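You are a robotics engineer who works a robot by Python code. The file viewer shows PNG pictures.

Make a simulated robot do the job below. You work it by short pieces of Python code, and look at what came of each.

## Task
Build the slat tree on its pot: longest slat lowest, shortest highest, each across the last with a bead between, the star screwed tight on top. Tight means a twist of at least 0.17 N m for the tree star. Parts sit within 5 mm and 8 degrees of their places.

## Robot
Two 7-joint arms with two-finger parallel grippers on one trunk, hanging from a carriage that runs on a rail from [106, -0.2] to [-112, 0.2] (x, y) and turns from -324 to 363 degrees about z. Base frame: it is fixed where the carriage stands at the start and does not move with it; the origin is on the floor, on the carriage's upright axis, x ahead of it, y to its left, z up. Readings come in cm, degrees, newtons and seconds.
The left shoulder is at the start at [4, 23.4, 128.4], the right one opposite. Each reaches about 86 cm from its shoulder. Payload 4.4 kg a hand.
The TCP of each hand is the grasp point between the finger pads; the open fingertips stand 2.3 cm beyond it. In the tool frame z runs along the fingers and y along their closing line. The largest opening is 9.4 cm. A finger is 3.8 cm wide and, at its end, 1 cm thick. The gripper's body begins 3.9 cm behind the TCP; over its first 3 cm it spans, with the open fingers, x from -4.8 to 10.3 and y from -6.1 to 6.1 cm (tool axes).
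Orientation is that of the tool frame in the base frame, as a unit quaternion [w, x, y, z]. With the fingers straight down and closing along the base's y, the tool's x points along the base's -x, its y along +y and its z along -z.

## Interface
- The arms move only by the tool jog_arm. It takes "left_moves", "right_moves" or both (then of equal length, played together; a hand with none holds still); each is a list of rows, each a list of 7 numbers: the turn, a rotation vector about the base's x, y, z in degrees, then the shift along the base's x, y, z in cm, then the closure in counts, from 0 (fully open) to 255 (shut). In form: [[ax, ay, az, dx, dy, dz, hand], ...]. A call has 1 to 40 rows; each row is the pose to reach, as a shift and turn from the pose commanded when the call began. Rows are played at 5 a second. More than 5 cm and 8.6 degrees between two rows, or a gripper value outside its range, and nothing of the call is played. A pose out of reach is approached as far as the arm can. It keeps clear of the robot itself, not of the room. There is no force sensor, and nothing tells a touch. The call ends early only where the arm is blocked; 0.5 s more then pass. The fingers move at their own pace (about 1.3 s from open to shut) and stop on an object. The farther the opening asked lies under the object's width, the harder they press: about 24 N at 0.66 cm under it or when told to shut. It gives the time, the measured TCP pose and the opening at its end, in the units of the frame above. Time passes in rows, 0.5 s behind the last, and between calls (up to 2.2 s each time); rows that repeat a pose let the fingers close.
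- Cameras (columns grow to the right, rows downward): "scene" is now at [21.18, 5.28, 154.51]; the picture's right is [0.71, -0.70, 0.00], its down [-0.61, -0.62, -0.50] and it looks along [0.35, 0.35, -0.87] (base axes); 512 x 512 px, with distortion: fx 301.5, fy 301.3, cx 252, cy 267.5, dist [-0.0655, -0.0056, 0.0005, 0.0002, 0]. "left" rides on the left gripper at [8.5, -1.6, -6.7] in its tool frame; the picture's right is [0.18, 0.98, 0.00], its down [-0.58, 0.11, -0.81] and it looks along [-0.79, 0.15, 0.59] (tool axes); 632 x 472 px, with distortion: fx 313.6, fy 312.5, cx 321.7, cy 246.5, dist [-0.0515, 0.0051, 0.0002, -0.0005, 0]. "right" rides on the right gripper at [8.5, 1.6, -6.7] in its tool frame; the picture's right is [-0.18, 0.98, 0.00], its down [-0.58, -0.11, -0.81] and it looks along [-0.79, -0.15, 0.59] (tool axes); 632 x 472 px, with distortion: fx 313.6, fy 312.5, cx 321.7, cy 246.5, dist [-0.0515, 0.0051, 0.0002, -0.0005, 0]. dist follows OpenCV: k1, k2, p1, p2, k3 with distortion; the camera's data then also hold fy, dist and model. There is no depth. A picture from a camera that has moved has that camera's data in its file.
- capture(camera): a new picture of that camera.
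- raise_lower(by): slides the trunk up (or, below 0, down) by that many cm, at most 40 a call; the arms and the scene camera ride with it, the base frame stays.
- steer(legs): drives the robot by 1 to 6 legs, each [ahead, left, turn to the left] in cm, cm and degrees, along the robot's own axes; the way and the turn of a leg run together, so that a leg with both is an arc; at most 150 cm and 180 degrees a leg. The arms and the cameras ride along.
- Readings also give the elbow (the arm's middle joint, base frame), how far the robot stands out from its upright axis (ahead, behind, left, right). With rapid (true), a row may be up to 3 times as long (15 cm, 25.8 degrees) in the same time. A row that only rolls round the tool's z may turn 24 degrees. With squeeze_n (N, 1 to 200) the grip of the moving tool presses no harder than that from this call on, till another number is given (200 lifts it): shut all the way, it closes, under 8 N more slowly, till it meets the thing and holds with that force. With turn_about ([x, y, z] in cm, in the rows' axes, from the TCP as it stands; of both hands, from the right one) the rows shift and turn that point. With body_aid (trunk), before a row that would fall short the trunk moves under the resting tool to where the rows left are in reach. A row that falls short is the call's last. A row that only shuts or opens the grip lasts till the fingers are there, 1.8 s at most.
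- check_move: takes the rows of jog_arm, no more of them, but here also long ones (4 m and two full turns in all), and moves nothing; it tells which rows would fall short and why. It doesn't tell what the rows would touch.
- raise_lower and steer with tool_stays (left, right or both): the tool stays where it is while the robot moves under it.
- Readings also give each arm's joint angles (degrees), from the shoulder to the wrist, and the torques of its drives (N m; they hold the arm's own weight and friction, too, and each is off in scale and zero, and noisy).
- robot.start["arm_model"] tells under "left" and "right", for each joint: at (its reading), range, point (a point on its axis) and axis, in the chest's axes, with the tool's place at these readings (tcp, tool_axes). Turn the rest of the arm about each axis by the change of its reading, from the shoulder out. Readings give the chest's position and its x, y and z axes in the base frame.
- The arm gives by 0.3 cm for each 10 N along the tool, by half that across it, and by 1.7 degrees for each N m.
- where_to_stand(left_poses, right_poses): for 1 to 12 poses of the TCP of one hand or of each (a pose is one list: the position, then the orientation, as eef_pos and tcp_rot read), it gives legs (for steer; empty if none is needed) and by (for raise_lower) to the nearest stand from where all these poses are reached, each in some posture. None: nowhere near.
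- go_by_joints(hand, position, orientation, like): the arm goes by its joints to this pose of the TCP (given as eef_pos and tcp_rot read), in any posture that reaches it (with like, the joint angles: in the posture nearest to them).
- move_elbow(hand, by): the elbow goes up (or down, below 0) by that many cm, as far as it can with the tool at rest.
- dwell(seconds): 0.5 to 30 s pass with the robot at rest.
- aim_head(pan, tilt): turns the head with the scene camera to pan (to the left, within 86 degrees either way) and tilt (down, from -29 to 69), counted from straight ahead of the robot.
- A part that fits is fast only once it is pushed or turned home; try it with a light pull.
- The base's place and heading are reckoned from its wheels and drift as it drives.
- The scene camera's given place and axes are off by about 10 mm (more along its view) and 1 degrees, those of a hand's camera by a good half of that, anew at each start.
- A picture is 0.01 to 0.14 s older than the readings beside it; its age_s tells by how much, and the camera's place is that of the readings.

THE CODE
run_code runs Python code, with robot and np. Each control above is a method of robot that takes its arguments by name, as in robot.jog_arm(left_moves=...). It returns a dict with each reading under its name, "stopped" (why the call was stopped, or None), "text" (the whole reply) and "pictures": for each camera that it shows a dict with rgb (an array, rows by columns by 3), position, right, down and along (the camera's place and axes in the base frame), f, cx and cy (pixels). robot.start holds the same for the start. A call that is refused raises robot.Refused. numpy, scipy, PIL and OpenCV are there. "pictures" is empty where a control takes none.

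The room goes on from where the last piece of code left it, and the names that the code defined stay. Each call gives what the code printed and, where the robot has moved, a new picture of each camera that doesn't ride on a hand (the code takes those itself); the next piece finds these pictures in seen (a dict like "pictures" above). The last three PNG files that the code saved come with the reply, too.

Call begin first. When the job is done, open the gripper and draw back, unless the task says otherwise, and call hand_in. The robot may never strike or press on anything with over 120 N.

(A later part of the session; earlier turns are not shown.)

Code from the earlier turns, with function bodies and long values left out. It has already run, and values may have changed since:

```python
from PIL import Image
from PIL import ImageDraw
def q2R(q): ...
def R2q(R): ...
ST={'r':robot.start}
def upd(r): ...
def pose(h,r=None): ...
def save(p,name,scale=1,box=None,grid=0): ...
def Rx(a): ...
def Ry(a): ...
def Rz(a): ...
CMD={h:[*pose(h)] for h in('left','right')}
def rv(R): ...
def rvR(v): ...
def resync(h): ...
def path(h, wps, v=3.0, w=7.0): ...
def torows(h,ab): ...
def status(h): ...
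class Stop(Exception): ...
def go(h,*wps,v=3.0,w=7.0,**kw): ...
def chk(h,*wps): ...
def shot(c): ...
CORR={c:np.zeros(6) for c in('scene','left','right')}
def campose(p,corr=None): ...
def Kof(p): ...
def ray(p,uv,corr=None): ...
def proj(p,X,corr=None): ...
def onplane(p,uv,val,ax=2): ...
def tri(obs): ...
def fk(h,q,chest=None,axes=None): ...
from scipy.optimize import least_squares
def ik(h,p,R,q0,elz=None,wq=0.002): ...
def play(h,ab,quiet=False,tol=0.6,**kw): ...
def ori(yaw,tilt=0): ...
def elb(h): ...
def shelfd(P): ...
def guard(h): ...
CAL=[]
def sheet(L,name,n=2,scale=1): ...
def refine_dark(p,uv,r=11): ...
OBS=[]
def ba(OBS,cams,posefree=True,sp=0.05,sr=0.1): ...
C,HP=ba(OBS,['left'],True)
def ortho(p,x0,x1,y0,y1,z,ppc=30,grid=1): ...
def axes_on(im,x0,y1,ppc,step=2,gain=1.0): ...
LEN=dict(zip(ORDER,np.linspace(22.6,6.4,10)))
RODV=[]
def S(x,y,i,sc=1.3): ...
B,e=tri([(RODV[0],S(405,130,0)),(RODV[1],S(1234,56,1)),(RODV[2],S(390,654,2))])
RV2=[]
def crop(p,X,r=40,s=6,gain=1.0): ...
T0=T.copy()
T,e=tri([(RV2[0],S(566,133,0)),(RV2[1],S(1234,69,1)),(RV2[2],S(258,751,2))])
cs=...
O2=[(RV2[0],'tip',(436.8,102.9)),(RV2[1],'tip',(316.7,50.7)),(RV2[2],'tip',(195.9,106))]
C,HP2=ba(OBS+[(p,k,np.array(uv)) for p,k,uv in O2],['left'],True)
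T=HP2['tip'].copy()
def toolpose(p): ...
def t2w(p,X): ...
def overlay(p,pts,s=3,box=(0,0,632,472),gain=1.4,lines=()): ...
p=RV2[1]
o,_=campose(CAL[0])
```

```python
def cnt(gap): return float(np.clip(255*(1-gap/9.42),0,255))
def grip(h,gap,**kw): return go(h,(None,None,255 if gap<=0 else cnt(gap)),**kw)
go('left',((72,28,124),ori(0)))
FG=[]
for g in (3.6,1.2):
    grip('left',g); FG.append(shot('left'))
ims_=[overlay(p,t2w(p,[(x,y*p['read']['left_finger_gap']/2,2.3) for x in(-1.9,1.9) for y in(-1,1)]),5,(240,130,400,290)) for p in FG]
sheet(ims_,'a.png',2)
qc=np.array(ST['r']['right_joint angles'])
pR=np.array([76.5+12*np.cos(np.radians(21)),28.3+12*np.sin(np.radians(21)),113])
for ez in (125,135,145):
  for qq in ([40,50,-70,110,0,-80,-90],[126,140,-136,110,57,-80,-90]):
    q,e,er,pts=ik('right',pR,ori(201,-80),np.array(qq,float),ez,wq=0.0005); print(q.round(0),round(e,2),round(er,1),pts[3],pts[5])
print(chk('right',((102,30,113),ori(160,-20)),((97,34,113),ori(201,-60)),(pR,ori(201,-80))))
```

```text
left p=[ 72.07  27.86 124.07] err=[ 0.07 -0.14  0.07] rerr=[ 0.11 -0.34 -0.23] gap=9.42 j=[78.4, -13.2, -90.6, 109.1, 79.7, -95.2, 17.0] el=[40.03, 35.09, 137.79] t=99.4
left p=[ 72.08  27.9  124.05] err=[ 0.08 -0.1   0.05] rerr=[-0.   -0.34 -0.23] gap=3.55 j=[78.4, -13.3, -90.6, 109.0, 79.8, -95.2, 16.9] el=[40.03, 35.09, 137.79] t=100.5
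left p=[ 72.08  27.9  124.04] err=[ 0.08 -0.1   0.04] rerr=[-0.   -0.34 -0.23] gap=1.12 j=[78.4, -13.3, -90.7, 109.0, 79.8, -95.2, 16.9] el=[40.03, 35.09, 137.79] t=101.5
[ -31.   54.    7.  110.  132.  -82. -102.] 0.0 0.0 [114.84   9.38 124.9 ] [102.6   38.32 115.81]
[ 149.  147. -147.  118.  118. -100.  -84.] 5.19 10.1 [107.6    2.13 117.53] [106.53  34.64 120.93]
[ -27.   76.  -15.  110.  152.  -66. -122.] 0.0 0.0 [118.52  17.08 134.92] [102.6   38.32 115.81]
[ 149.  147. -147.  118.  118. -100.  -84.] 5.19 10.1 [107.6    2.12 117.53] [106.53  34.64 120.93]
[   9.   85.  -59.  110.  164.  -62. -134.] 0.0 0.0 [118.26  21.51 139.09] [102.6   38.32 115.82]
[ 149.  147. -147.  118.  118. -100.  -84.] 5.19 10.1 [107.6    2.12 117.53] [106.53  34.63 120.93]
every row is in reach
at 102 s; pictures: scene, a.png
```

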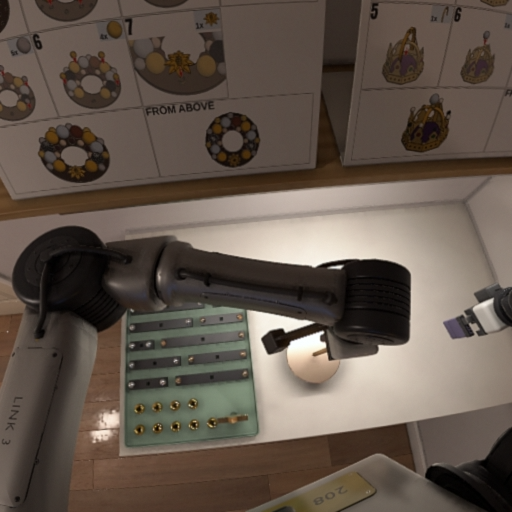

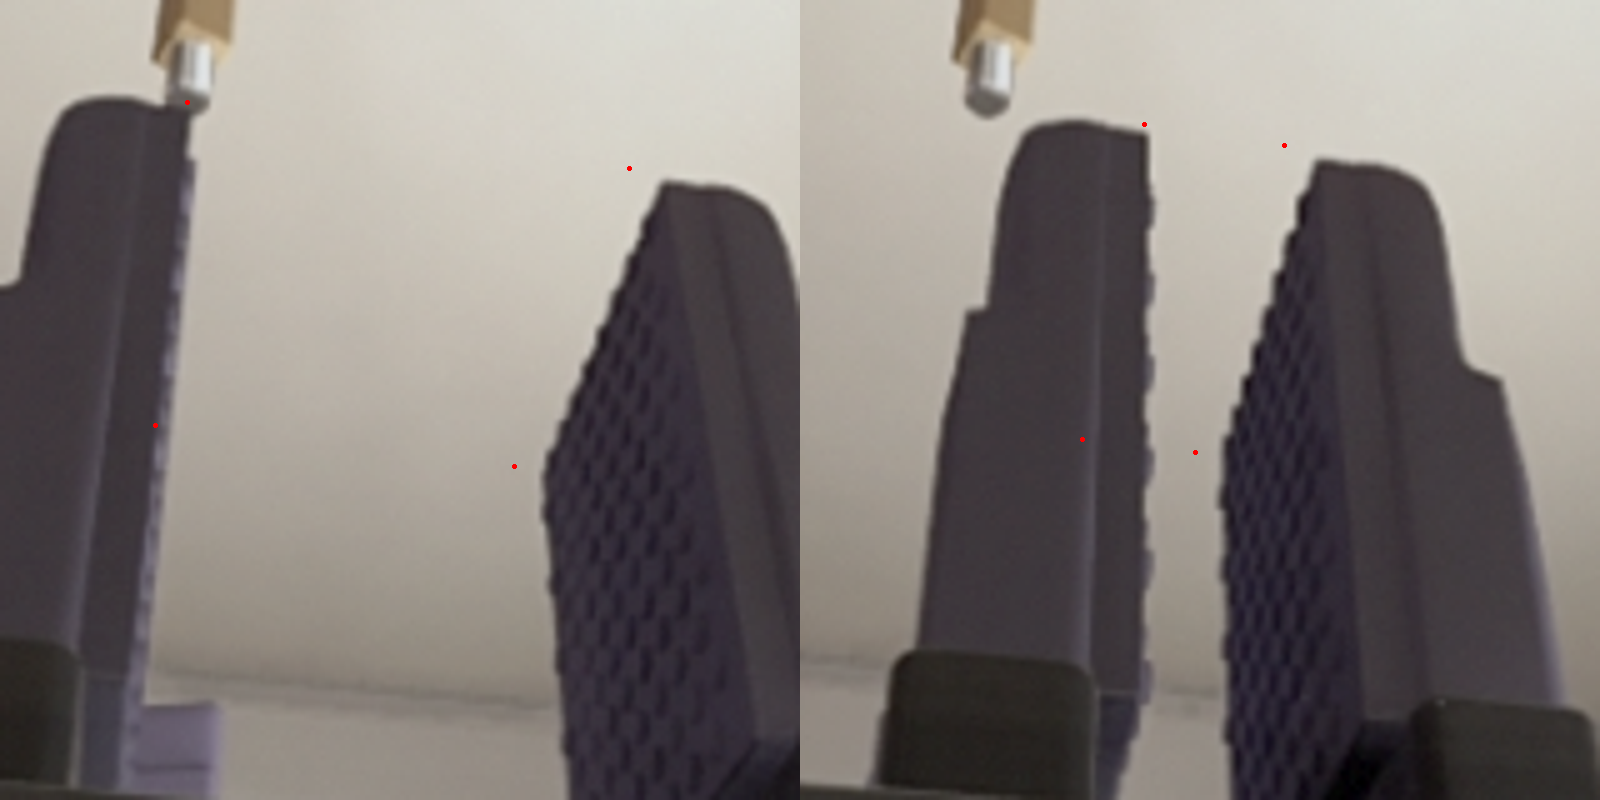

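```python
sc=shot('scene'); print('wall corner',onplane(sc,(465,201),86.3),onplane(sc,(125,235),86.3), 'G1 by scene',onplane(sc,(211,376.5),87.66),HP['G1'])
qc=np.array(ST['r']['right_joint angles'])
def simj(h,qa,qb):
    for s in np.linspace(0,1,7):
        p,R,pts=fk(h,qa+(qb-qa)*s); print('   ',p,R[:,2],'wr',pts[5],'el',pts[3])
q1,e,er,pts=ik('right',np.array([103,30,112.]),ori(150,0),np.array([40,70,-60,130,70,-70,-30.]),135,wq=0.0005); print(q1.round(0),e,pts[3]); simj('right',qc,q1)
for qq in ([-27,76,-15,110,152,-66,-122],[-27,76,-15,110,-28,66,58]):
    q2,e,er,pts=ik('right',pR+[8,3,0],ori(201,-80),np.array(qq,float),133,wq=0.0005); print(q2.round(0),e,pts[3]); simj('right',q1,q2)
```

```text
wall corner [135.51  71.07  86.3 ] [22.13 68.44 86.3 ] G1 by scene [47.43 24.01 87.66] [48.29 23.34 87.65]
[ 114.  123. -138.  135.   61.  -80.  -26.] 4.5526678028611295e-05 [118.56   2.1  135.2 ]
    [104.93  27.94 112.18] [ 0.  0. -1.] wr [104.92  27.91 128.38] el [113.29  -3.68 127.08]
    [104.84  28.37 112.29] [ 0.01  0.01 -1.  ] wr [104.72  28.27 128.49] el [114.4   -2.97 128.52]
    [104.66  28.77 112.35] [ 0.01  0.01 -1.  ] wr [104.47  28.64 128.55] el [115.41  -2.15 129.94]
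    [104.37  29.14 112.35] [ 0.01  0.01 -1.  ] wr [104.17  29.   128.55] el [116.34  -1.23 131.33]
    [104.    29.48 112.3 ] [ 0.01  0.01 -1.  ] wr [103.83  29.35 128.49] el [117.17  -0.21 132.68]
    [103.54  29.77 112.18] [ 0.01  0.01 -1.  ] wr [103.44  29.69 128.38] el [117.91   0.9  133.97]
    [103.  30. 112.] [-0.  0. -1.] wr [103.   30.  128.2] el [118.56   2.1  135.2 ]
[ -33.   71.    1.   97.  149.  -84. -119.] 3.3987429952920995e-05 [118.37  14.63 133.05]
    [103.  30. 112.] [-0.  0. -1.] wr [103.   30.  128.2] el [118.56   2.1  135.2 ]
    [108.39  30.48 115.92] [ 0.07 -0.18 -0.98] wr [107.26  33.38 131.81] el [120.45   5.95 143.8 ]
    [107.71  33.47 118.12] [ 0.03 -0.33 -0.94] wr [107.22  38.77 133.43] el [120.42  12.61 147.96]
    [102.83  36.11 117.42] [-0.13 -0.47 -0.87] wr [104.87  43.74 131.56] el [119.45  18.9  147.05]
    [ 96.94  36.86 115.37] [-0.38 -0.59 -0.71] wr [103.13  46.4  126.92] el [118.48  22.02 142.4 ]
    [ 93.56  36.43 113.75] [-0.68 -0.58 -0.45] wr [104.57  45.83 121.03] el [118.1   20.51 136.71]
    [ 95.7  35.6 113. ] [-0.92 -0.35 -0.17] wr [110.6   41.32 115.81] el [118.37  14.63 133.05]
[-33.  71.   1.  97. -31.  84.  61.] 3.401892591932843e-05 [118.37  14.63 133.05]
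    [103.  30. 112.] [-0.  0. -1.] wr [103.   30.  128.2] el [118.56   2.1  135.2 ]
    [109.71  41.05 117.75] [ 0.15  0.47 -0.87] wr [107.26  33.38 131.81] el [120.45   5.96 143.8 ]
    [105.66  51.19 123.14] [-0.1   0.77 -0.63] wr [107.22  38.76 133.42] el [120.42  12.61 147.96]
    [ 95.87  55.04 124.23] [-0.56  0.7  -0.45] wr [104.87  43.74 131.56] el [119.45  18.9  147.05]
    [ 88.79  52.05 121.93] [-0.89  0.35 -0.31] wr [103.13  46.39 126.92] el [118.48  22.02 142.4 ]
    [ 88.73  45.13 117.69] [-0.98 -0.04 -0.21] wr [104.57  45.83 121.03] el [118.1   20.51 136.71]
    [ 95.7  35.6 113. ] [-0.92 -0.35 -0.17] wr [110.6   41.32 115.81] el [118.37  14.63 133.05]
at 102 s; pictures: none, as the robot has not moved
```

```python
PA=np.array([112,16,108.])
qa,e,er,pts=ik('right',PA,ori(150,0),qc,130,wq=0.0005); print(qa.round(0),e,pts[3])
for PB,RB in (((112,16,108.),ori(150,0)),((105,22,108.),ori(190,-40))):
    qb,e,er,pts=ik('right',np.array(PB),RB,np.array([-40,55,20,130,70,-70,-60.]),128,wq=0.0005); print(qb.round(0),e,pts[3]); simj('right',qa,qb)
```

```text
[  98.  147. -132.  129.   59.  -66.  -54.] 0.005670766499700182 [112.14 -13.29 138.73]
[-64.  19.  54. 129.  54. -86. -68.] 3.4799923154987156e-05 [104.99 -15.71 128.05]
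    [112.  16. 108.] [ 0. -0. -1.] wr [112.    16.01 124.2 ] el [112.14 -13.29 138.73]
    [118.91  28.52 120.26] [ 0.38  0.03 -0.92] wr [112.71  28.01 135.22] el [118.9   -0.12 150.72]
    [108.49  41.8  120.99] [ 0.38  0.18 -0.91] wr [102.4   38.83 135.7 ] el [119.83  15.37 150.39]
    [ 94.02  45.4  115.67] [ 0.1   0.21 -0.97] wr [ 92.33  41.92 131.4 ] el [117.78  23.07 139.57]
    [ 87.95  42.68 111.21] [-0.18  0.16 -0.97] wr [ 90.79  40.09 126.94] el [114.85  17.94 126.69]
    [ 95.5   34.96 106.81] [-0.24  0.13 -0.96] wr [ 99.37  32.78 122.4 ] el [111.15   2.3  121.12]
    [112.  16. 108.] [-0. -0. -1.] wr [112.   16.  124.2] el [104.99 -15.71 128.05]
[ -59.   35.   45.  115.   95.  -89. -106.] 3.9936855358311244e-05 [111.68  -7.8  128.01]
    [112.  16. 108.] [ 0. -0. -1.] wr [112.    16.01 124.2 ] el [112.14 -13.29 138.73]
    [119.83  25.72 119.7 ] [ 0.31 -0.06 -0.95] wr [114.82  26.65 135.08] el [118.38  -1.78 150.85]
    [112.68  37.94 121.41] [ 0.33 -0.03 -0.94] wr [107.25  38.43 136.66] el [119.78  12.69 152.48]
    [100.01  42.45 116.1 ] [ 0.12 -0.1  -0.99] wr [ 98.1   43.99 132.11] el [118.68  21.69 144.31]
    [ 91.71  40.   111.09] [-0.22 -0.24 -0.95] wr [ 95.26  43.81 126.43] el [116.98  20.15 132.6 ]
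    [ 93.52  33.96 107.86] [-0.52 -0.26 -0.81] wr [102.02  38.2  120.99] el [115.06   8.52 125.28]
    [105.  22. 108.] [-0.63 -0.11 -0.77] wr [115.25  23.81 120.41] el [111.68  -7.8  128.01]
at 102 s; pictures: none, as the robot has not moved
```

```python
def fine(h,p,R,n=4,tolp=0.03,tolr=0.25,verbose=False,axes=(1,1,1)):
    p=np.array(p,float)
    for i in range(n+1):
        pm,Rm=pose(h); e=(p-pm)*np.array(axes); er=rv(R@Rm.T)
        if verbose: print('  e',e,'er',er)
        if (np.abs(e).max()<tolp and np.abs(er).max()<tolr) or i==n: break
        go(h,(CMD[h][0]+e,rvR(er)@CMD[h][1]),quiet=True,tol=1.0)
    return e,er
grip('left',3.6,quiet=True)
go('left',((T[0],T[1],121),ori(-24)))
print(fine('left',(T[0],T[1],121),ori(-24),n=5,tolp=0.015,tolr=0.1,verbose=True))
for i in range(3):
    upd(robot.dwell(seconds=0.5)); print(pose('left')[0],ST['r']['left_tcp_rot'])
a=shot('left')
def rodlines(T,yaw,w=0.39,zs=1.03,L=6):
    c=np.array([[w,w,0],[-w,w,0],[-w,-w,0],[w,-w,0],[w,w,0]])@Rz(yaw).T+T-[0,0,zs]
    th=np.linspace(0,2*np.pi,25); ring=np.stack([np.cos(th),np.sin(th),0*th],1)
    return [c,T+ring*0.2]
u,v=proj(a,T).astype(int)
overlay(a,[],10,(u-35,v-45,u+35,v+25),lines=rodlines(T,66)).save('a.png')
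```

```text
left p=[ 75.    25.7  120.93] err=[ 0.05 -0.15 -0.07] rerr=[-0.16 -0.2  -0.6 ] gap=3.55 j=[76.9, -18.2, -95.9, 106.1, 77.6, -91.5, -4.5] el=[43.23, 34.46, 136.76] t=103.7
  e [-0.05  0.15  0.07] er [0.16 0.2  0.6 ]
  e [-0.01  0.01 -0.1 ] er [ 0.15 -0.38 -0.1 ]
  e [ 0.04 -0.14  0.  ] er [0.05 0.22 0.01]
  e [-0.05 -0.    0.16] er [-0.31  0.18 -0.1 ]
  e [-0.11  0.06 -0.03] er [ 0.2  -0.16  0.01]
  e [ 0.12 -0.07 -0.21] er [ 0.05  0.22 -0.1 ]
(array([ 0.12, -0.07, -0.21]), array([ 0.05,  0.22, -0.1 ]))
[ 74.85  25.9  121.21] [0.002, 0.207, 0.978, 0.0]
[ 74.85  25.89 121.21] [0.002, 0.207, 0.978, 0.0]
[ 74.85  25.89 121.21] [0.002, 0.207, 0.978, 0.0]
at 108 s; pictures: scene, a.png
```

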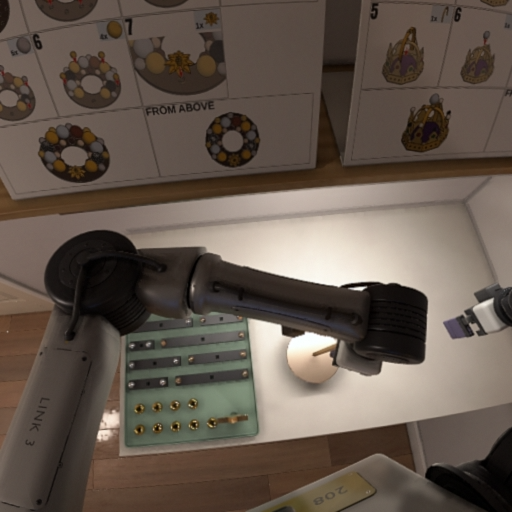

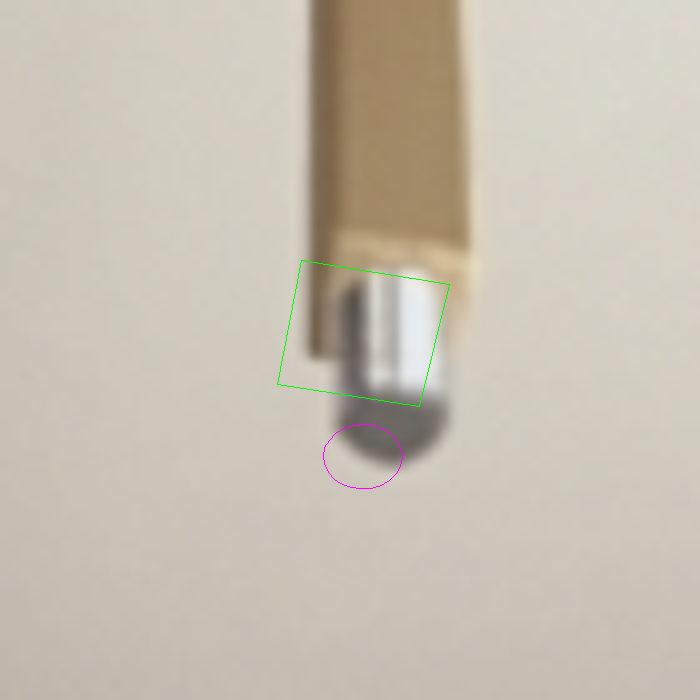

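```python
from scipy.ndimage import map_coordinates, gaussian_filter
def edge_search(img,uv,nrm,rng,minc=6,pol=None):
    ts=np.arange(-rng-1,rng+1.01,0.25); P=uv[:,None,:]+ts[None,:,None]*nrm[:,None,:]
    tan=np.stack([-nrm[:,1],nrm[:,0]],1); V=0
    for s in (-0.7,0,0.7):
        Q=P+s*tan[:,None,:]
        V=V+np.stack([map_coordinates(img[...,c],[Q[...,1],Q[...,0]],order=1,mode='nearest') for c in range(img.shape[2])],-1)/3
    D=V[:,8:]-V[:,:-8]; tt=ts[4:-4]
    G=np.linalg.norm(D,axis=-1)/np.sqrt(img.shape[2])
    if pol is not None:
        sg=D.mean(-1)*pol[:,None]; G=np.where((pol[:,None]!=0)&(sg<0),0,G)
    Gw=G*(1-0.25*(tt/rng)**2); k=Gw.argmax(1); out=np.zeros(len(uv)); w=np.zeros(len(uv))
    for i,j in enumerate(k):
        if j==0 or j==len(tt)-1 or G[i,j]<minc: continue
        lo=max(0,j-4);hi=min(len(tt),j+5); g=np.maximum(G[i,lo:hi]-0.6*G[i,j],0); out[i]=(g*tt[lo:hi]).sum()/g.sum(); w[i]=min(1,G[i,j]/20)
    return out,w
def edgefit(p,model,x0,sig,rngs=(4,3,2,1.5,1.5),img=None,minc=6):
    # model(x)->(pts Nx3, tangents Nx3 [,pol])
    img=p['rgb'].astype(np.float32) if img is None else img; x0=np.array(x0,float); x=x0.copy(); sig=np.array(sig,float)
    for rg in rngs:
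        m=model(x); X,Tn=m[:2]; pol=m[2] if len(m)>2 else None
        uv=proj(p,X); t=proj(p,X+Tn*0.01)-uv; t/=np.linalg.norm(t,axis=1,keepdims=True); n=np.stack([-t[:,1],t[:,0]],1)
        off,w=edge_search(img,uv,n,rg,minc,pol); w=w*((uv[:,1]>2)&(uv[:,0]>2)&(uv[:,0]<img.shape[1]-3)); tgt=uv+off[:,None]*n
        f=lambda y:np.concatenate([((proj(p,model(y)[0])-tgt)*n).sum(1)*w/0.3,(y-x0)/sig])
        s=least_squares(f,x,loss='cauchy',f_scale=1.5); x=s.x
    res=((proj(p,model(x)[0])-tgt)*n).sum(1); good=(w>0.2)&(np.abs(res)<0.7)
    return x,dict(frac=good.mean(),rms=np.sqrt(np.mean(res[good]**2)) if good.any() else 9,tgt=tgt,good=good,uv=proj(p,model(x)[0]),w=w)
def showfit(p,infos,c,r=30,s=8,gain=1.4):
    im=crop(p,c,r,s,gain); x0,y0,s=im.info['o']; d=ImageDraw.Draw(im)
    for info in infos:
        for (u,v),g in zip(info['uv'],info['good']):
            X,Y=(u-x0+.5)*s,(v-y0+.5)*s; d.ellipse([X-1,Y-1,X+1,Y+1],fill=(0,255,0) if g else (255,0,0))
    return im
RODG=dict(w=0.39,hs=1.03,r=0.3,ch=0.1,rt=0.2)
def rodmodel(p,c,yaw,G,ref=None,L=3.5):
    o,_=campose(p); c=np.array(c,float); ez=np.array([0,0,1.])
    cr,yr=ref if ref is not None else (c,yaw)
    sq=np.array([[1,1,0],[-1,1,0],[-1,-1,0],[1,-1,0.]]); Cn=sq*G['w']@Rz(yaw).T+c-ez*G['hs']; Cr=sq*0.39@Rz(yr).T+cr
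    d=(cr-o); d[2]=0; d/=np.linalg.norm(d); lat=np.array([-d[1],d[0],0])
    ang=((Cr-o)@lat)/((Cr-o)@d); X=[];Tn=[]
    for i in (ang.argmin(),ang.argmax()):
        for z in np.linspace(0.15,L,14): X.append(Cn[i]-ez*z); Tn.append(ez)
    for i in range(4):
        j=(i+1)%4; nr=(Cr[i]+Cr[j])/2-cr; nr/=np.linalg.norm(nr)
        if nr@d<-0.25:
            for t in np.linspace(0.15,0.85,7): X.append(Cn[i]+(Cn[j]-Cn[i])*t); Tn.append(Cn[j]-Cn[i])
    for th in np.radians(np.linspace(-85,85,21)):
        u=d*np.cos(th)+lat*np.sin(th); X.append(c-ez*G['ch']+u*G['r']); Tn.append(np.cross(ez,u))
    return np.array(X),np.array(Tn)
def fitrod(p,c0,yaw0,rngs=(5,4,3,2,1.5,1.5),yawsig=3):
    c0=np.array(c0,float)
    x,info=edgefit(p,lambda x:rodmodel(p,[x[0],x[1],c0[2]],x[2],RODG,(c0,yaw0)),[c0[0],c0[1],yaw0],[1,1,yawsig],rngs)
    return np.array([x[0],x[1],c0[2]]),x[2],info
ims_=[]
for p in RV2+[a]:
    def m(x): return rodmodel(p,[x[0],x[1],T[2]],x[2],dict(w=x[3],hs=x[4],r=x[5],ch=0.1),(T,66))
    x,info=edgefit(p,m,[T[0],T[1],66,0.39,1.03,0.3],[1,1,10,.05,.2,.05],(5,4,3,2,1.5,1.5)); print(np.round(x,3).tolist(),info['frac'],info['rms'])
    ims_.append(showfit(p,[info],T-[0,0,0.8],25,8))
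sheet(ims_,'a.png',4)
```

```text
[75.012, 25.832, 74.082, 0.35, 1.088, 0.29] 0.8888888888888888 0.17402854198830242
[74.927, 25.846, 67.745, 0.377, 0.838, 0.298] 0.9285714285714286 0.20701629608556185
[74.943, 25.869, 68.024, 0.379, 1.069, 0.284] 1.0 0.11254977662051453
[74.83, 26.017, 66.943, 0.373, 0.83, 0.271] 0.9464285714285714 0.14992916408772197
at 108 s; pictures: a.png
```

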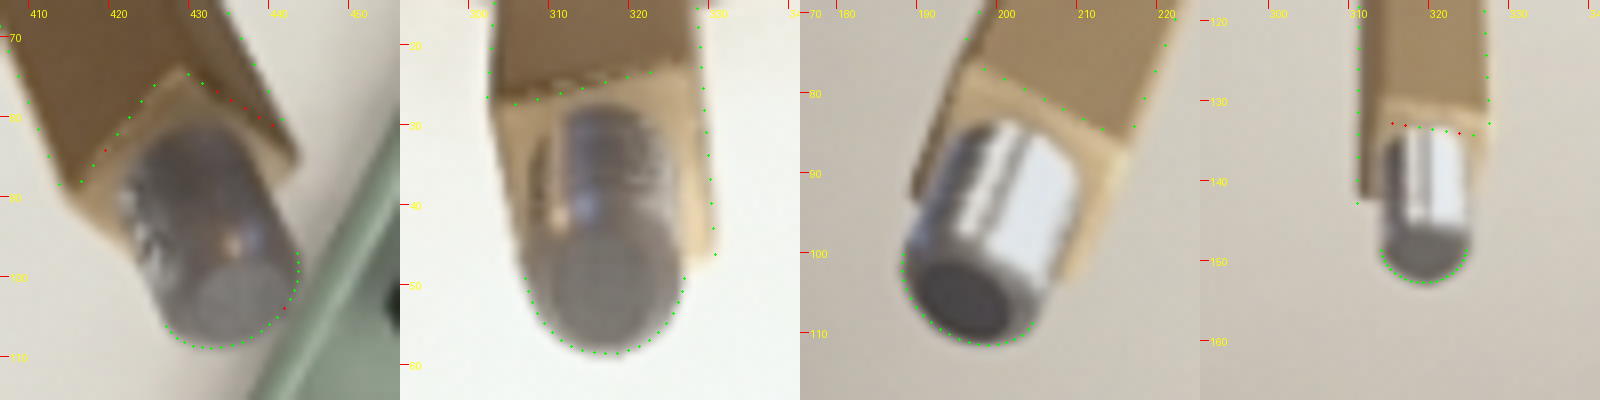

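```python
RODG=dict(w=0.385,hs=1.07,r=0.29,ch=0.1)
def fitrod(p,c0,yaw0,rngs=(6,4,3,2,1.5,1.5),yawsig=1.0):
    c0=np.array(c0,float)
    def m1(x):
        X,Tn=rodmodel(p,[x[0],x[1],c0[2]],yaw0,RODG,(c0,yaw0)); k=np.r_[0:28,len(X)-21:len(X)]; return X[k],Tn[k]
    x,_=edgefit(p,m1,c0[:2],[1,1],rngs[:4])
    x,info=edgefit(p,lambda x:rodmodel(p,[x[0],x[1],c0[2]],x[2],RODG,(c0,yaw0)),[x[0],x[1],yaw0],[1,1,yawsig],(1.5,1.5))
    return np.array([x[0],x[1],c0[2]]),x[2],info
P0=np.array([T[0],T[1],119.]); R0=ori(-24)
def probe(tag):
    p=shot('left'); c,yw,info=fitrod(p,T,67); pm,Rm=pose('left')
    uv=proj(p,c)
    print(f"{tag:8s} uv={uv} rodW={c[:2]} yaw={yw:.1f} read-cmd={pm-CMD['left'][0]} rerr={rv(Rm@CMD['left'][1].T)} camtool={Rm.T@(p['position']-pm)} fr={info['frac']:.2f}")
    return p
go('left',(P0,R0),quiet=True); probe('first')
for d in ([1,0,0],[-1,0,0],[0,1,0],[0,-1,0],[0,0,1],[0,0,1],[1,0,0]):
    go('left',(P0+d,R0),(P0,R0),v=0.5,quiet=True); probe(str(d))
for i in range(3):
    go('left',(P0,R0),quiet=True); probe('null')
```

```text
first    uv=[324.2  177.65] rodW=[74.96 25.93] yaw=67.7 read-cmd=[-0.12 -0.22 -0.22] rerr=[-0.14 -0.09 -0.49] camtool=[ 8.45 -1.6  -6.8 ] fr=0.96
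[1, 0, 0] uv=[322.47 175.77] rodW=[74.89 26.03] yaw=67.6 read-cmd=[ 0.05 -0.03  0.  ] rerr=[-0.02 -0.11 -0.49] camtool=[ 8.59 -1.69 -6.62] fr=1.00
[-1, 0, 0] uv=[324.3  174.07] rodW=[74.89 25.99] yaw=67.3 read-cmd=[ 0.04 -0.23  0.07] rerr=[-0.14 -0.09 -0.49] camtool=[ 8.68 -1.61 -6.74] fr=1.00
[0, 1, 0] uv=[322.12 176.2 ] rodW=[74.98 25.79] yaw=67.1 read-cmd=[ 0.06 -0.06 -0.09] rerr=[-0.02 -0.11 -0.49] camtool=[ 8.6  -1.8  -6.86] fr=1.00
[0, -1, 0] uv=[322.06 172.3 ] rodW=[74.94 25.89] yaw=67.3 read-cmd=[ 0.15 -0.17  0.07] rerr=[-0.14 -0.09 -0.49] camtool=[ 8.61 -1.67 -6.77] fr=1.00
[0, 0, 1] uv=[324.45 175.56] rodW=[74.98 25.89] yaw=67.2 read-cmd=[-0.05 -0.11  0.05] rerr=[-0.14 -0.09 -0.49] camtool=[ 8.41 -1.75 -6.65] fr=1.00
[0, 0, 1] uv=[324.53 173.51] rodW=[74.95 25.89] yaw=67.0 read-cmd=[ 0.08 -0.15 -0.04] rerr=[-0.02 -0.11 -0.49] camtool=[ 8.46 -1.75 -6.78] fr=1.00
[1, 0, 0] uv=[321.66 173.86] rodW=[75. 26.] yaw=66.6 read-cmd=[ 0.01 -0.1   0.  ] rerr=[-0.02 -0.11 -0.49] camtool=[ 8.6  -1.56 -6.87] fr=1.00
null     uv=[321.8  173.63] rodW=[74.99 26.  ] yaw=66.7 read-cmd=[ 0.02 -0.11  0.  ] rerr=[-0.02 -0.11 -0.49] camtool=[ 8.6  -1.55 -6.87] fr=1.00
null     uv=[321.83 173.58] rodW=[74.99 26.01] yaw=66.7 read-cmd=[ 0.03 -0.11  0.  ] rerr=[-0.02 -0.11 -0.49] camtool=[ 8.6  -1.55 -6.87] fr=1.00
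null     uv=[321.87 173.37] rodW=[74.98 26.  ] yaw=66.7 read-cmd=[ 0.04 -0.11  0.  ] rerr=[-0.02 -0.11 -0.49] camtool=[ 8.6  -1.56 -6.87] fr=1.00
at 117 s; pictures: scene
```

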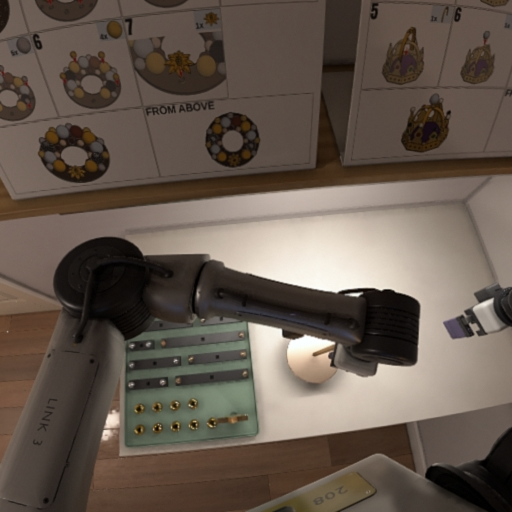

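```python
T=np.array([74.96,25.92,115.66]); YAW=67.2
R0=ori(YAW-90); Pg=np.array([T[0],T[1],113.8])-0.14*R0[:,1]
go('left',(Pg+[0,0,3],R0),(Pg,R0),v=1.5)
a=shot('left')
def torq(h,n=5):
    L=[]
    for i in range(n): upd(robot.dwell(seconds=0.5)); L.append(ST['r'][h+'_joint torques'])
    return np.mean(L,0)
print(torq('left'))
grip('left',0,squeeze_n=30); go('left',(None,None),(None,None),(None,None))
b=shot('left')
sheet([a,b],'a.png',2)
```

```text
left p=[ 74.87  25.76 113.81] err=[-0.04 -0.03  0.01] rerr=[-0.02 -0.11 -0.52] gap=3.55 j=[72.1, -17.8, -104.1, 102.6, 71.6, -85.6, -4.8] el=[43.26, 33.12, 133.46] t=118.6
[ 9.9  -4.4   9.67  2.67 -0.02 -0.06 -0.14]
left p=[ 74.92  25.78 113.66] err=[ 0.01 -0.01 -0.14] rerr=[ 0.27 -0.41 -0.63] gap=0.8 j=[72.2, -17.8, -104.1, 102.7, 71.3, -85.6, -4.8] el=[43.36, 33.06, 133.24] t=122.3
left p=[ 74.92  25.78 113.66] err=[ 0.01 -0.01 -0.14] rerr=[ 0.29 -0.29 -0.63] gap=0.8 j=[72.2, -17.8, -104.1, 102.7, 71.3, -85.6, -4.8] el=[43.36, 33.06, 133.24] t=123.0
at 123 s; pictures: scene, a.png
```

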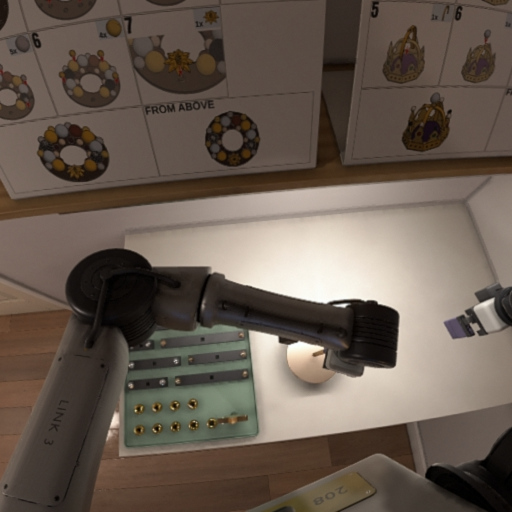

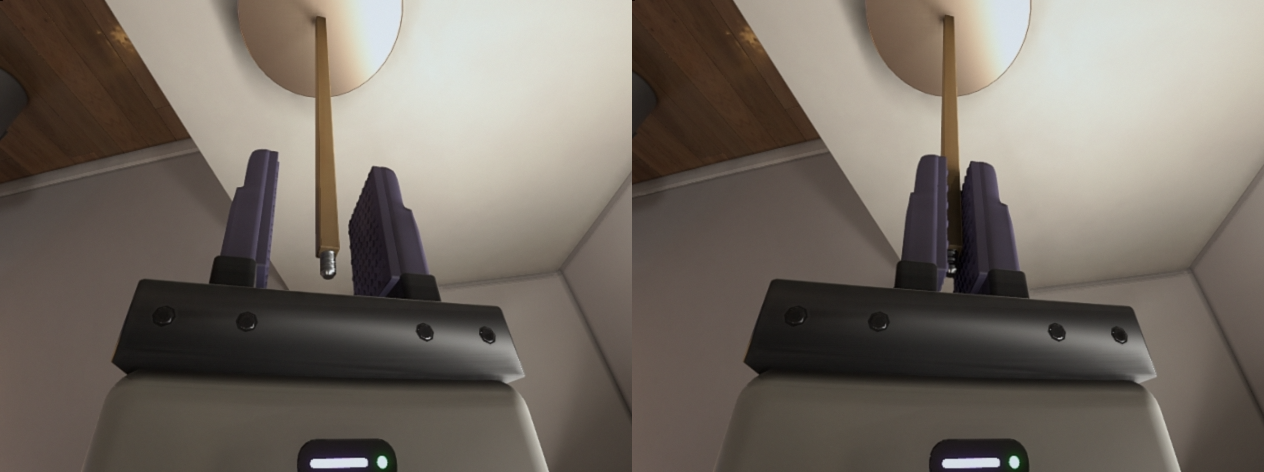

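```python
go('left',(Pg+[0,0,0.8],None),v=0.3)
print(torq('left'))
c=shot('left'); sheet([b,c],'a.png',2)
```

```text
left p=[ 74.94  25.62 114.33] err=[ 0.03 -0.17 -0.27] rerr=[-0.05 -0.22 -0.63] gap=0.8 j=[72.5, -17.8, -103.5, 103.0, 72.0, -86.1, -4.6] el=[43.13, 33.25, 133.4] t=124.0
[11.32 -5.76 14.12  3.88  0.   -0.05 -0.15]
at 127 s; pictures: scene, a.png
```

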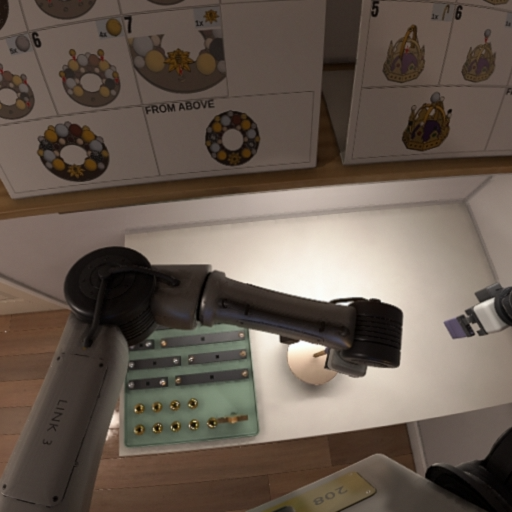

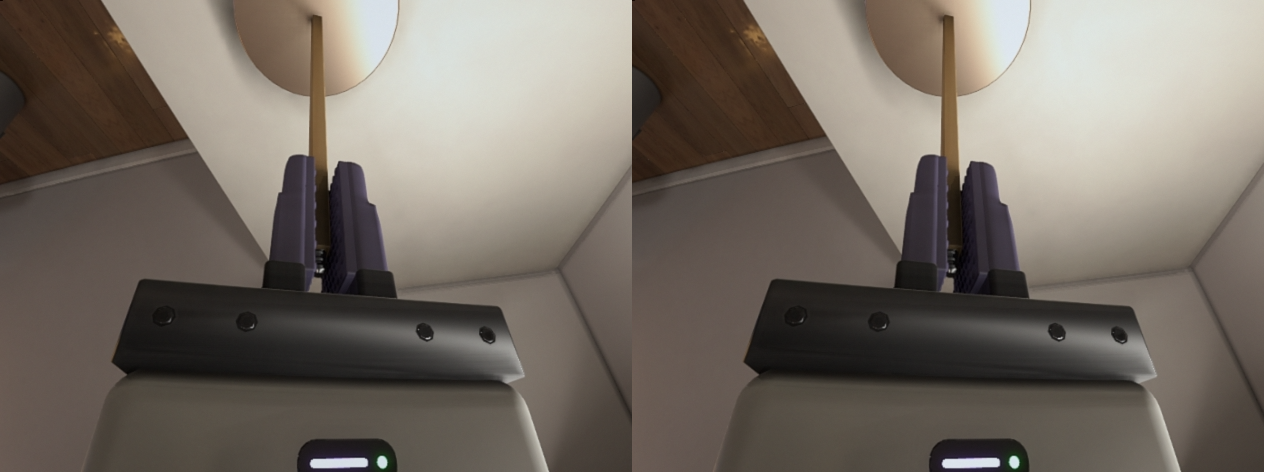

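```python
dp=np.array([1.5,2.4,0])
go('left',(Pg+dp+[0,0,0.8],None),v=0.4)
go('left',(Pg+dp+[0,0,-0.05],None),v=0.2)
print(torq('left',3))
grip('left',4.0)
go('left',(Pg+dp+[0,0,5.2],None),v=1.5)
T=T+dp; p=shot('left'); T1,yw,info=fitrod(p,T,YAW); print(T1,yw,info['frac']); 
showfit(p,[info],T-[0,0,.8]).save('a.png')
go('right',((103,29,113),ori(150,-15)),v=2,w=5); guard('right')
go('right',((101,33,112),ori(190,-40)),v=2,w=5); guard('right')
```

```text
left p=[ 76.38  28.07 114.69] err=[-0.03 -0.12  0.09] rerr=[-0.05 -0.22 -0.63] gap=0.8 j=[72.9, -19.4, -102.1, 97.2, 73.3, -85.8, -9.1] el=[44.27, 33.06, 134.06] t=128.5
left p=[ 76.52  27.92 113.69] err=[ 0.11 -0.27 -0.06] rerr=[-0.05 -0.22 -0.63] gap=0.8 j=[72.2, -19.4, -103.0, 96.6, 72.5, -85.2, -9.3] el=[44.24, 33.17, 133.74] t=129.7
[11.78 -6.19 14.28  3.63 -0.03 -0.07 -0.13]
left p=[ 76.53  27.92 113.7 ] err=[ 0.12 -0.27 -0.05] rerr=[-0.05 -0.22 -0.63] gap=3.98 j=[72.2, -19.4, -103.0, 96.7, 72.5, -85.1, -9.3] el=[44.24, 33.17, 133.74] t=132.2
left p=[ 76.43  28.07 119.22] err=[ 0.02 -0.12  0.22] rerr=[-0.05 -0.22 -0.63] gap=3.98 j=[76.2, -19.4, -97.1, 99.8, 76.9, -89.6, -8.0] el=[44.11, 33.86, 136.23] t=133.4
[ 77.1   28.18 115.66] 67.19994759793362 0.125
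right p=[103.07  29.15 113.08] err=[0.07 0.15 0.08] rerr=[-0.12 -0.1  -0.03] gap=9.38 j=[106.2, 129.7, -129.7, 134.1, 72.4, -66.5, -37.4] el=[117.82, -2.59, 136.46] t=135.9
right p=[100.99  33.03 112.08] err=[-0.01  0.03  0.08] rerr=[-0.32  0.11 -0.12] gap=9.38 j=[117.5, 119.1, -140.5, 114.9, 108.5, -70.8, -93.8] el=[118.71, 5.17, 135.33] t=138.3
at 138 s; pictures: scene, a.png
```

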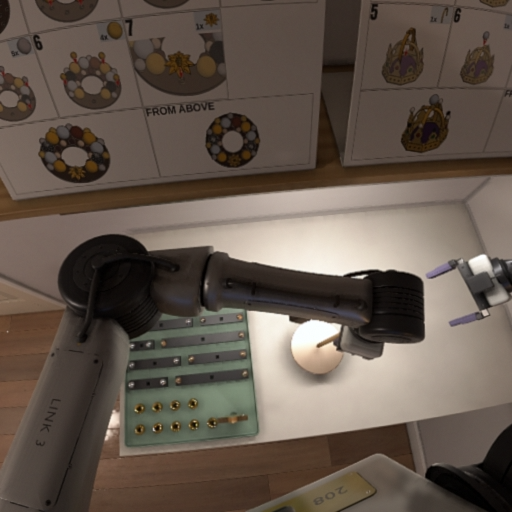

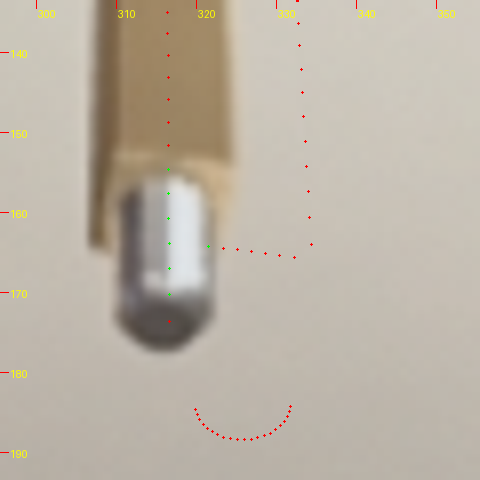

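```python
def edgescore(img,uv,n,pol=None):
    A=np.stack([map_coordinates(img[...,c],[(uv+1.2*n)[...,1],(uv+1.2*n)[...,0]],order=1,mode='nearest')-map_coordinates(img[...,c],[(uv-1.2*n)[...,1],(uv-1.2*n)[...,0]],order=1,mode='nearest') for c in range(3)],-1)
    g=np.linalg.norm(A,axis=-1)
    if pol is not None: g=np.where((pol!=0)&(A.mean(-1)*pol<0),0,g)
    return np.minimum(g,50)
def coarse(p,m,r=0.8,st=0.05,dirs=None,img=None):
    img=p['rgb'].astype(np.float32) if img is None else img
    X,Tn=m[:2]; pol=m[2] if len(m)>2 else None
    uv=proj(p,X); t=proj(p,X+Tn*0.01)-uv; t/=np.linalg.norm(t,axis=1,keepdims=True); n=np.stack([-t[:,1],t[:,0]],1)
    rr=np.broadcast_to(r,2); G=np.array([(a,b) for a in np.arange(-rr[0],rr[0]+1e-6,st) for b in np.arange(-rr[1],rr[1]+1e-6,st)])
    D=G@(np.eye(3)[:2] if dirs is None else np.array(dirs))
    s=edgescore(img,proj(p,X[None]+D[:,None]),n[None],pol).mean(1); k=s.argmax(); return G[k],s[k]
def fitrod(p,c0,yaw0,r=0.8,yawsig=1.0,L=3.5):
    c0=np.array(c0,float)
    d,s=coarse(p,rodmodel(p,c0,yaw0,RODG,L=L),r); c0=c0+[d[0],d[1],0]
    x,info=edgefit(p,lambda x:rodmodel(p,[x[0],x[1],c0[2]],x[2],RODG,(c0,yaw0),L=L),[c0[0],c0[1],yaw0],[1,1,yawsig],(2,1.5,1.5))
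    return np.array([x[0],x[1],c0[2]]),x[2],info
T1,yw,info=fitrod(p,T,YAW,yawsig=5); print(T1,yw,info['frac']); ims_=[showfit(p,[info],T1-[0,0,.8],25)]
RV3=[p]; T=T1
for y in (22,67):
    go('left',((T[0],T[1],119),ori(y)),quiet=True); p=shot('left'); RV3.append(p); T1,yw,info=fitrod(p,T,YAW,yawsig=5); print(T1,yw,info['frac']); ims_.append(showfit(p,[info],T1-[0,0,.8],25))
sheet(ims_,'a.png',3)
u21=np.array([np.cos(np.radians(22)),np.sin(np.radians(22)),0])
go('right',(np.array([T[0],T[1],112.5])+u21*20,ori(202,-65)),v=2,w=5); guard('right')
go('right',(np.array([T[0],T[1],114])+u21*13,ori(202,-80)),v=2,w=5); guard('right')
save(shot('right'),'b.png',1.5,grid=50)
```

```text
[ 76.26  27.86 115.66] 68.25198358372369 1.0
[ 76.2   27.8  115.66] 56.85797690433347 0.6825396825396826
[ 76.32  27.95 115.66] 66.25081886570919 0.8571428571428571
right p=[ 94.83  35.38 112.58] err=[0.03 0.03 0.08] rerr=[-0.03 -0.22 -0.22] gap=9.38 j=[102.0, 91.5, -147.8, 105.1, 153.6, -64.1, -128.3] el=[118.9, 20.18, 142.71] t=143.5
right p=[ 88.4   32.82 113.99] err=[ 0.09  0.09 -0.01] rerr=[-0.15 -0.28  0.01] gap=9.38 j=[102.0, 91.3, -147.7, 115.1, 165.0, -63.9, -129.8] el=[119.01, 20.43, 138.91] t=148.7
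at 149 s; pictures: scene, a.png, b.png
```

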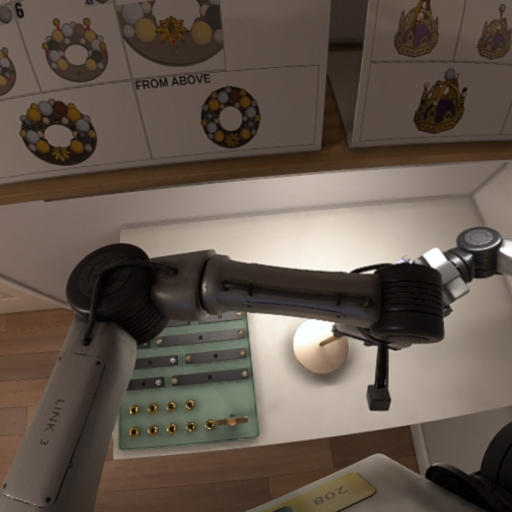

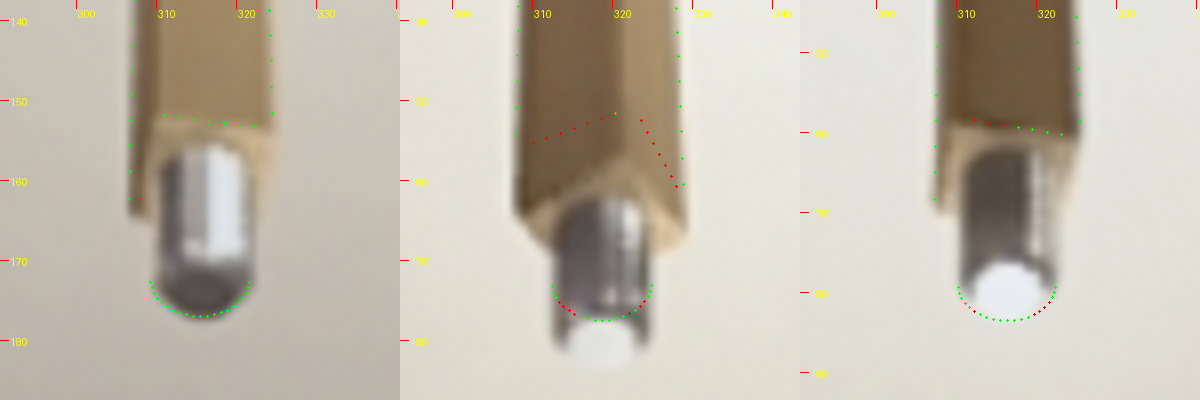

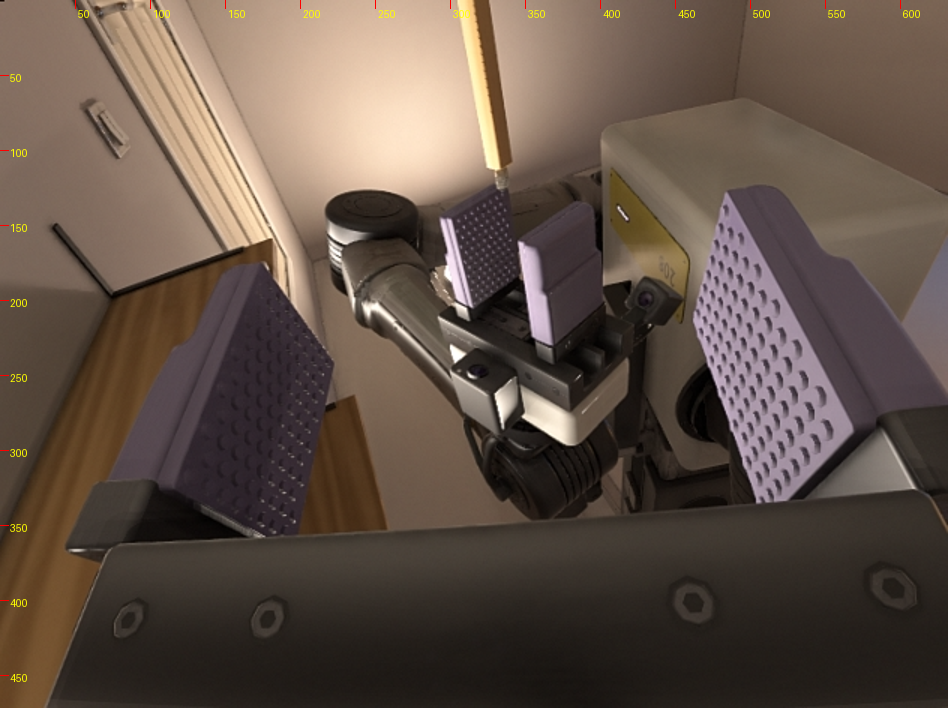

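```python
T=np.array([76.32,27.88,115.66]); YAW=67.3
pr=shot('right'); print(ST['r']['chest position'])
sheet([crop(pr,(333,115),25,10),crop(pr,(190,205),50,5),crop(pr,(475,165),50,5)],'a.png',3)
grip('right',6.5)
```

```text
[61.24, -0.17, 141.34]
right p=[ 88.42  32.8  114.  ] err=[0.11 0.07 0.  ] rerr=[-0.    0.16  0.1 ] gap=6.51 j=[102.4, 92.0, -147.3, 115.5, 164.7, -64.5, -129.1] el=[118.86, 20.09, 138.27] t=150.3
at 150 s; pictures: scene, a.png
```

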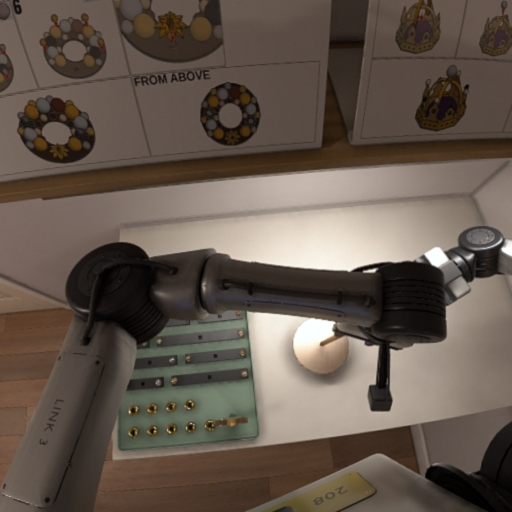

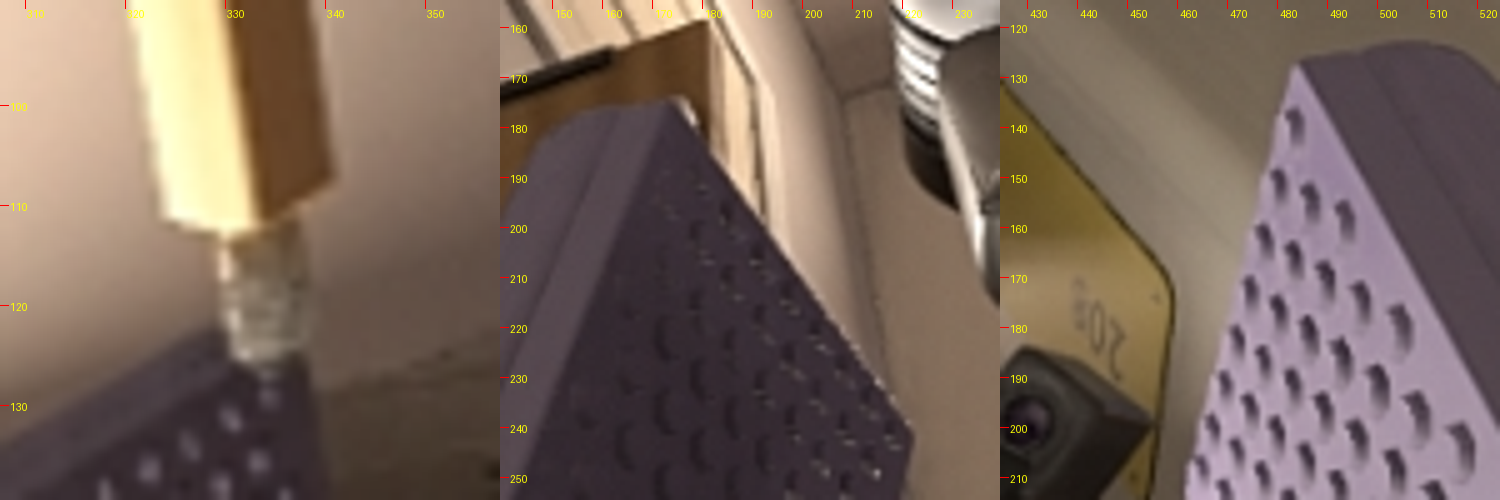

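```python
sq=np.array([[1,1,0],[-1,1,0],[-1,-1,0],[1,-1,0.]])
Cn=sq*0.4@Rz(YAW).T+T-[0,0,1.07]; print(Cn)
Xs=np.vstack([t2w(pr,[(1.9,-4.85,2.3),(-1.9,-4.85,2.3),(1.9,4.85,2.3),(-1.9,4.85,2.3)]),Cn[[0,3,2]]])
Us=np.array([(174.5,174),(222.5,241.5),(484,127),(461.5,212),(323.8,111.2),(333.3,112.7),(341.3,107.6)])
s=least_squares(lambda c:np.r_[((proj(pr,Xs,c)-Us)/1.5).ravel(),c/[.7,.7,.7,.6,.6,1.5]],np.zeros(6)); print(s.x,(proj(pr,Xs,s.x)-Us).T); CORR['right']=s.x
print('obs cam',campose(pr)[0])
ZS=87.66; TH=1.05
def slatmodel(c,R,L,w=1.275,hh=0.46,span=None,hole=True):
    X=[];Tn=[];pol=[]
    if hole:
        for i in range(4):
            a,b=sq[i]*hh,sq[(i+1)%4]*hh
            for t in np.linspace(0.2,0.8,7): X.append(a+(b-a)*t); Tn.append(b-a)
    if span is not None:
        for x in span:
            for sgn in (1,-1): X.append([x,sgn*w,0]); Tn.append([-sgn,0,0])
    return np.array(X)@R.T+c, np.array(Tn,float)@R.T
def fitslat_tray(p,k):
    c0=np.array([*HP[k][:2],ZS]); d,s=coarse(p,slatmodel(c0,np.eye(3),LEN[k]),0.5); c0=c0+[d[0],d[1],0]
    x,info=edgefit(p,lambda x:slatmodel(np.array([x[0],x[1],ZS]),np.eye(3),LEN[k]),c0[:2],[1,1],(2,1.5,1.5))
    return np.array([x[0],x[1],ZS]),info
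go('left',((T[0],T[1],122),ori(30)),((58,30,118),ori(0)),quiet=True); guard('left')
k='G3'
go('left',((HP[k][0],HP[k][1]-0.14,100),ori(0),cnt(3.7)),((HP[k][0],HP[k][1]-0.14,92),None)); guard('left')
p=shot('left'); c,info=fitslat_tray(p,k); print(c,HP[k],info['frac'])
showfit(p,[info],c,70,5).save('a.png')
```

```text
[[ 76.11  28.4  114.59]
 [ 75.8   27.67 114.59]
 [ 76.53  27.36 114.59]
 [ 76.84  28.09 114.59]]
[-0.35  0.63  0.41 -0.3  -0.32  1.05] [[-0.34  0.37 -0.42 -0.21  0.51 -0.12  0.82]
 [-0.09 -0.02 -0.75  0.84 -0.2   0.16  0.35]]
obs cam [ 95.28  34.4  107.34]
left p=[46.5  33.18 92.12] err=[-0.04 -0.07  0.12] rerr=[-0.11 -0.23 -0.57] gap=3.67 j=[58.6, 23.7, -108.3, 102.5, 52.8, -69.1, -14.6] el=[18.45, 23.82, 121.55] t=156.0
[46.51 33.38 87.66] [46.54 33.39 87.65] 0.75
at 156 s; pictures: scene, a.png
```

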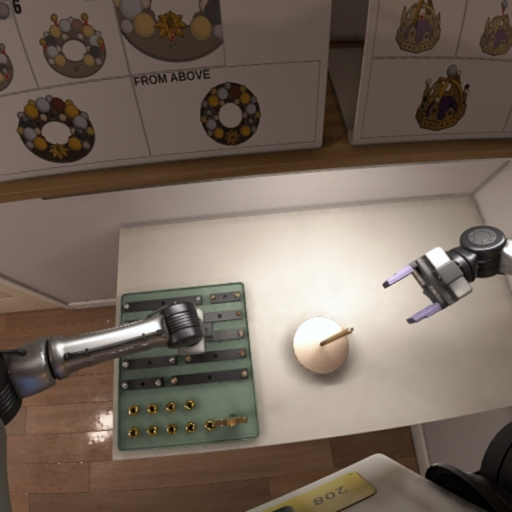

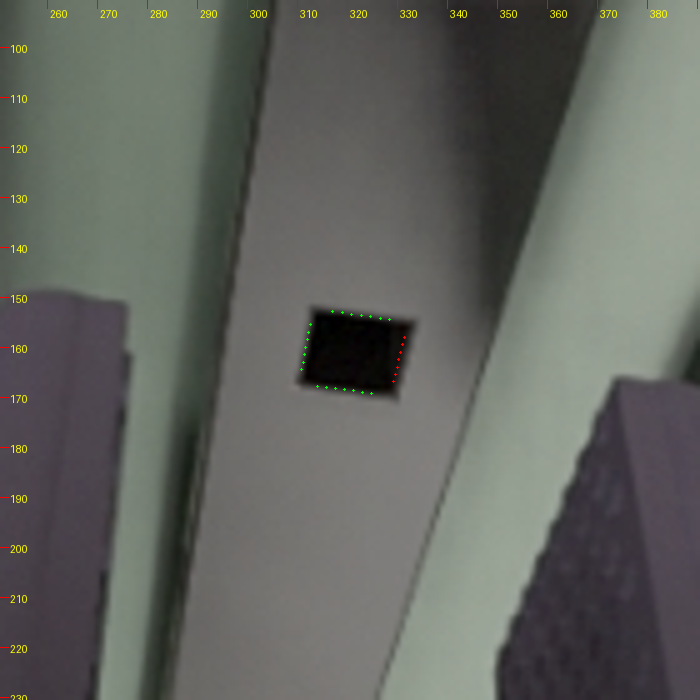

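```python
x,info=edgefit(p,lambda x:slatmodel(np.array([x[0],x[1],ZS]),Rz(x[4]),22,w=x[3],hh=x[2],span=np.linspace(-5,3,17)),[c[0],c[1],.5,1.28,0],[1,1,.1,.1,2],(2,1.5,1.5)); print(np.round(x,3).tolist(),info['frac'])
ZG=89.1
go('left',((x[0],x[1]-0.10,ZG),ori(0.2)),v=0.8)
p1=shot('left')
grip('left',0,squeeze_n=14)
p2=shot('left')
go('left',((x[0],x[1]-0.10,ZG+1),None,None,0.5),((x[0],x[1]-0.10,97),None),v=1.5)
p3=shot('left'); sheet([crop(q,(320,190),110,2,1.4) for q in(p1,p2,p3)],'a.png',3); save(p3,'b.png')
```

```text
[46.518, 33.427, 0.489, 1.273, -0.256] 1.0
left p=[46.4  33.16 89.06] err=[-0.12 -0.17 -0.04] rerr=[ 0.12 -0.34 -0.31] gap=3.67 j=[56.6, 22.1, -109.9, 97.4, 51.5, -65.6, -15.2] el=[19.25, 23.41, 120.12] t=157.3
left p=[46.66 33.08 89.06] err=[ 0.14 -0.25 -0.04] rerr=[ 0.12 -0.34 -0.31] gap=2.57 j=[56.5, 22.2, -109.9, 97.6, 51.4, -65.7, -15.1] el=[19.25, 23.41, 120.12] t=158.3
left p=[46.64 33.07 97.02] err=[ 0.12 -0.26  0.02] rerr=[ 0.12 -0.34 -0.31] gap=2.57 j=[62.5, 25.4, -106.5, 109.3, 55.8, -73.6, -12.0] el=[16.96, 24.13, 123.94] t=160.2
at 160 s; pictures: scene, a.png, b.png
```

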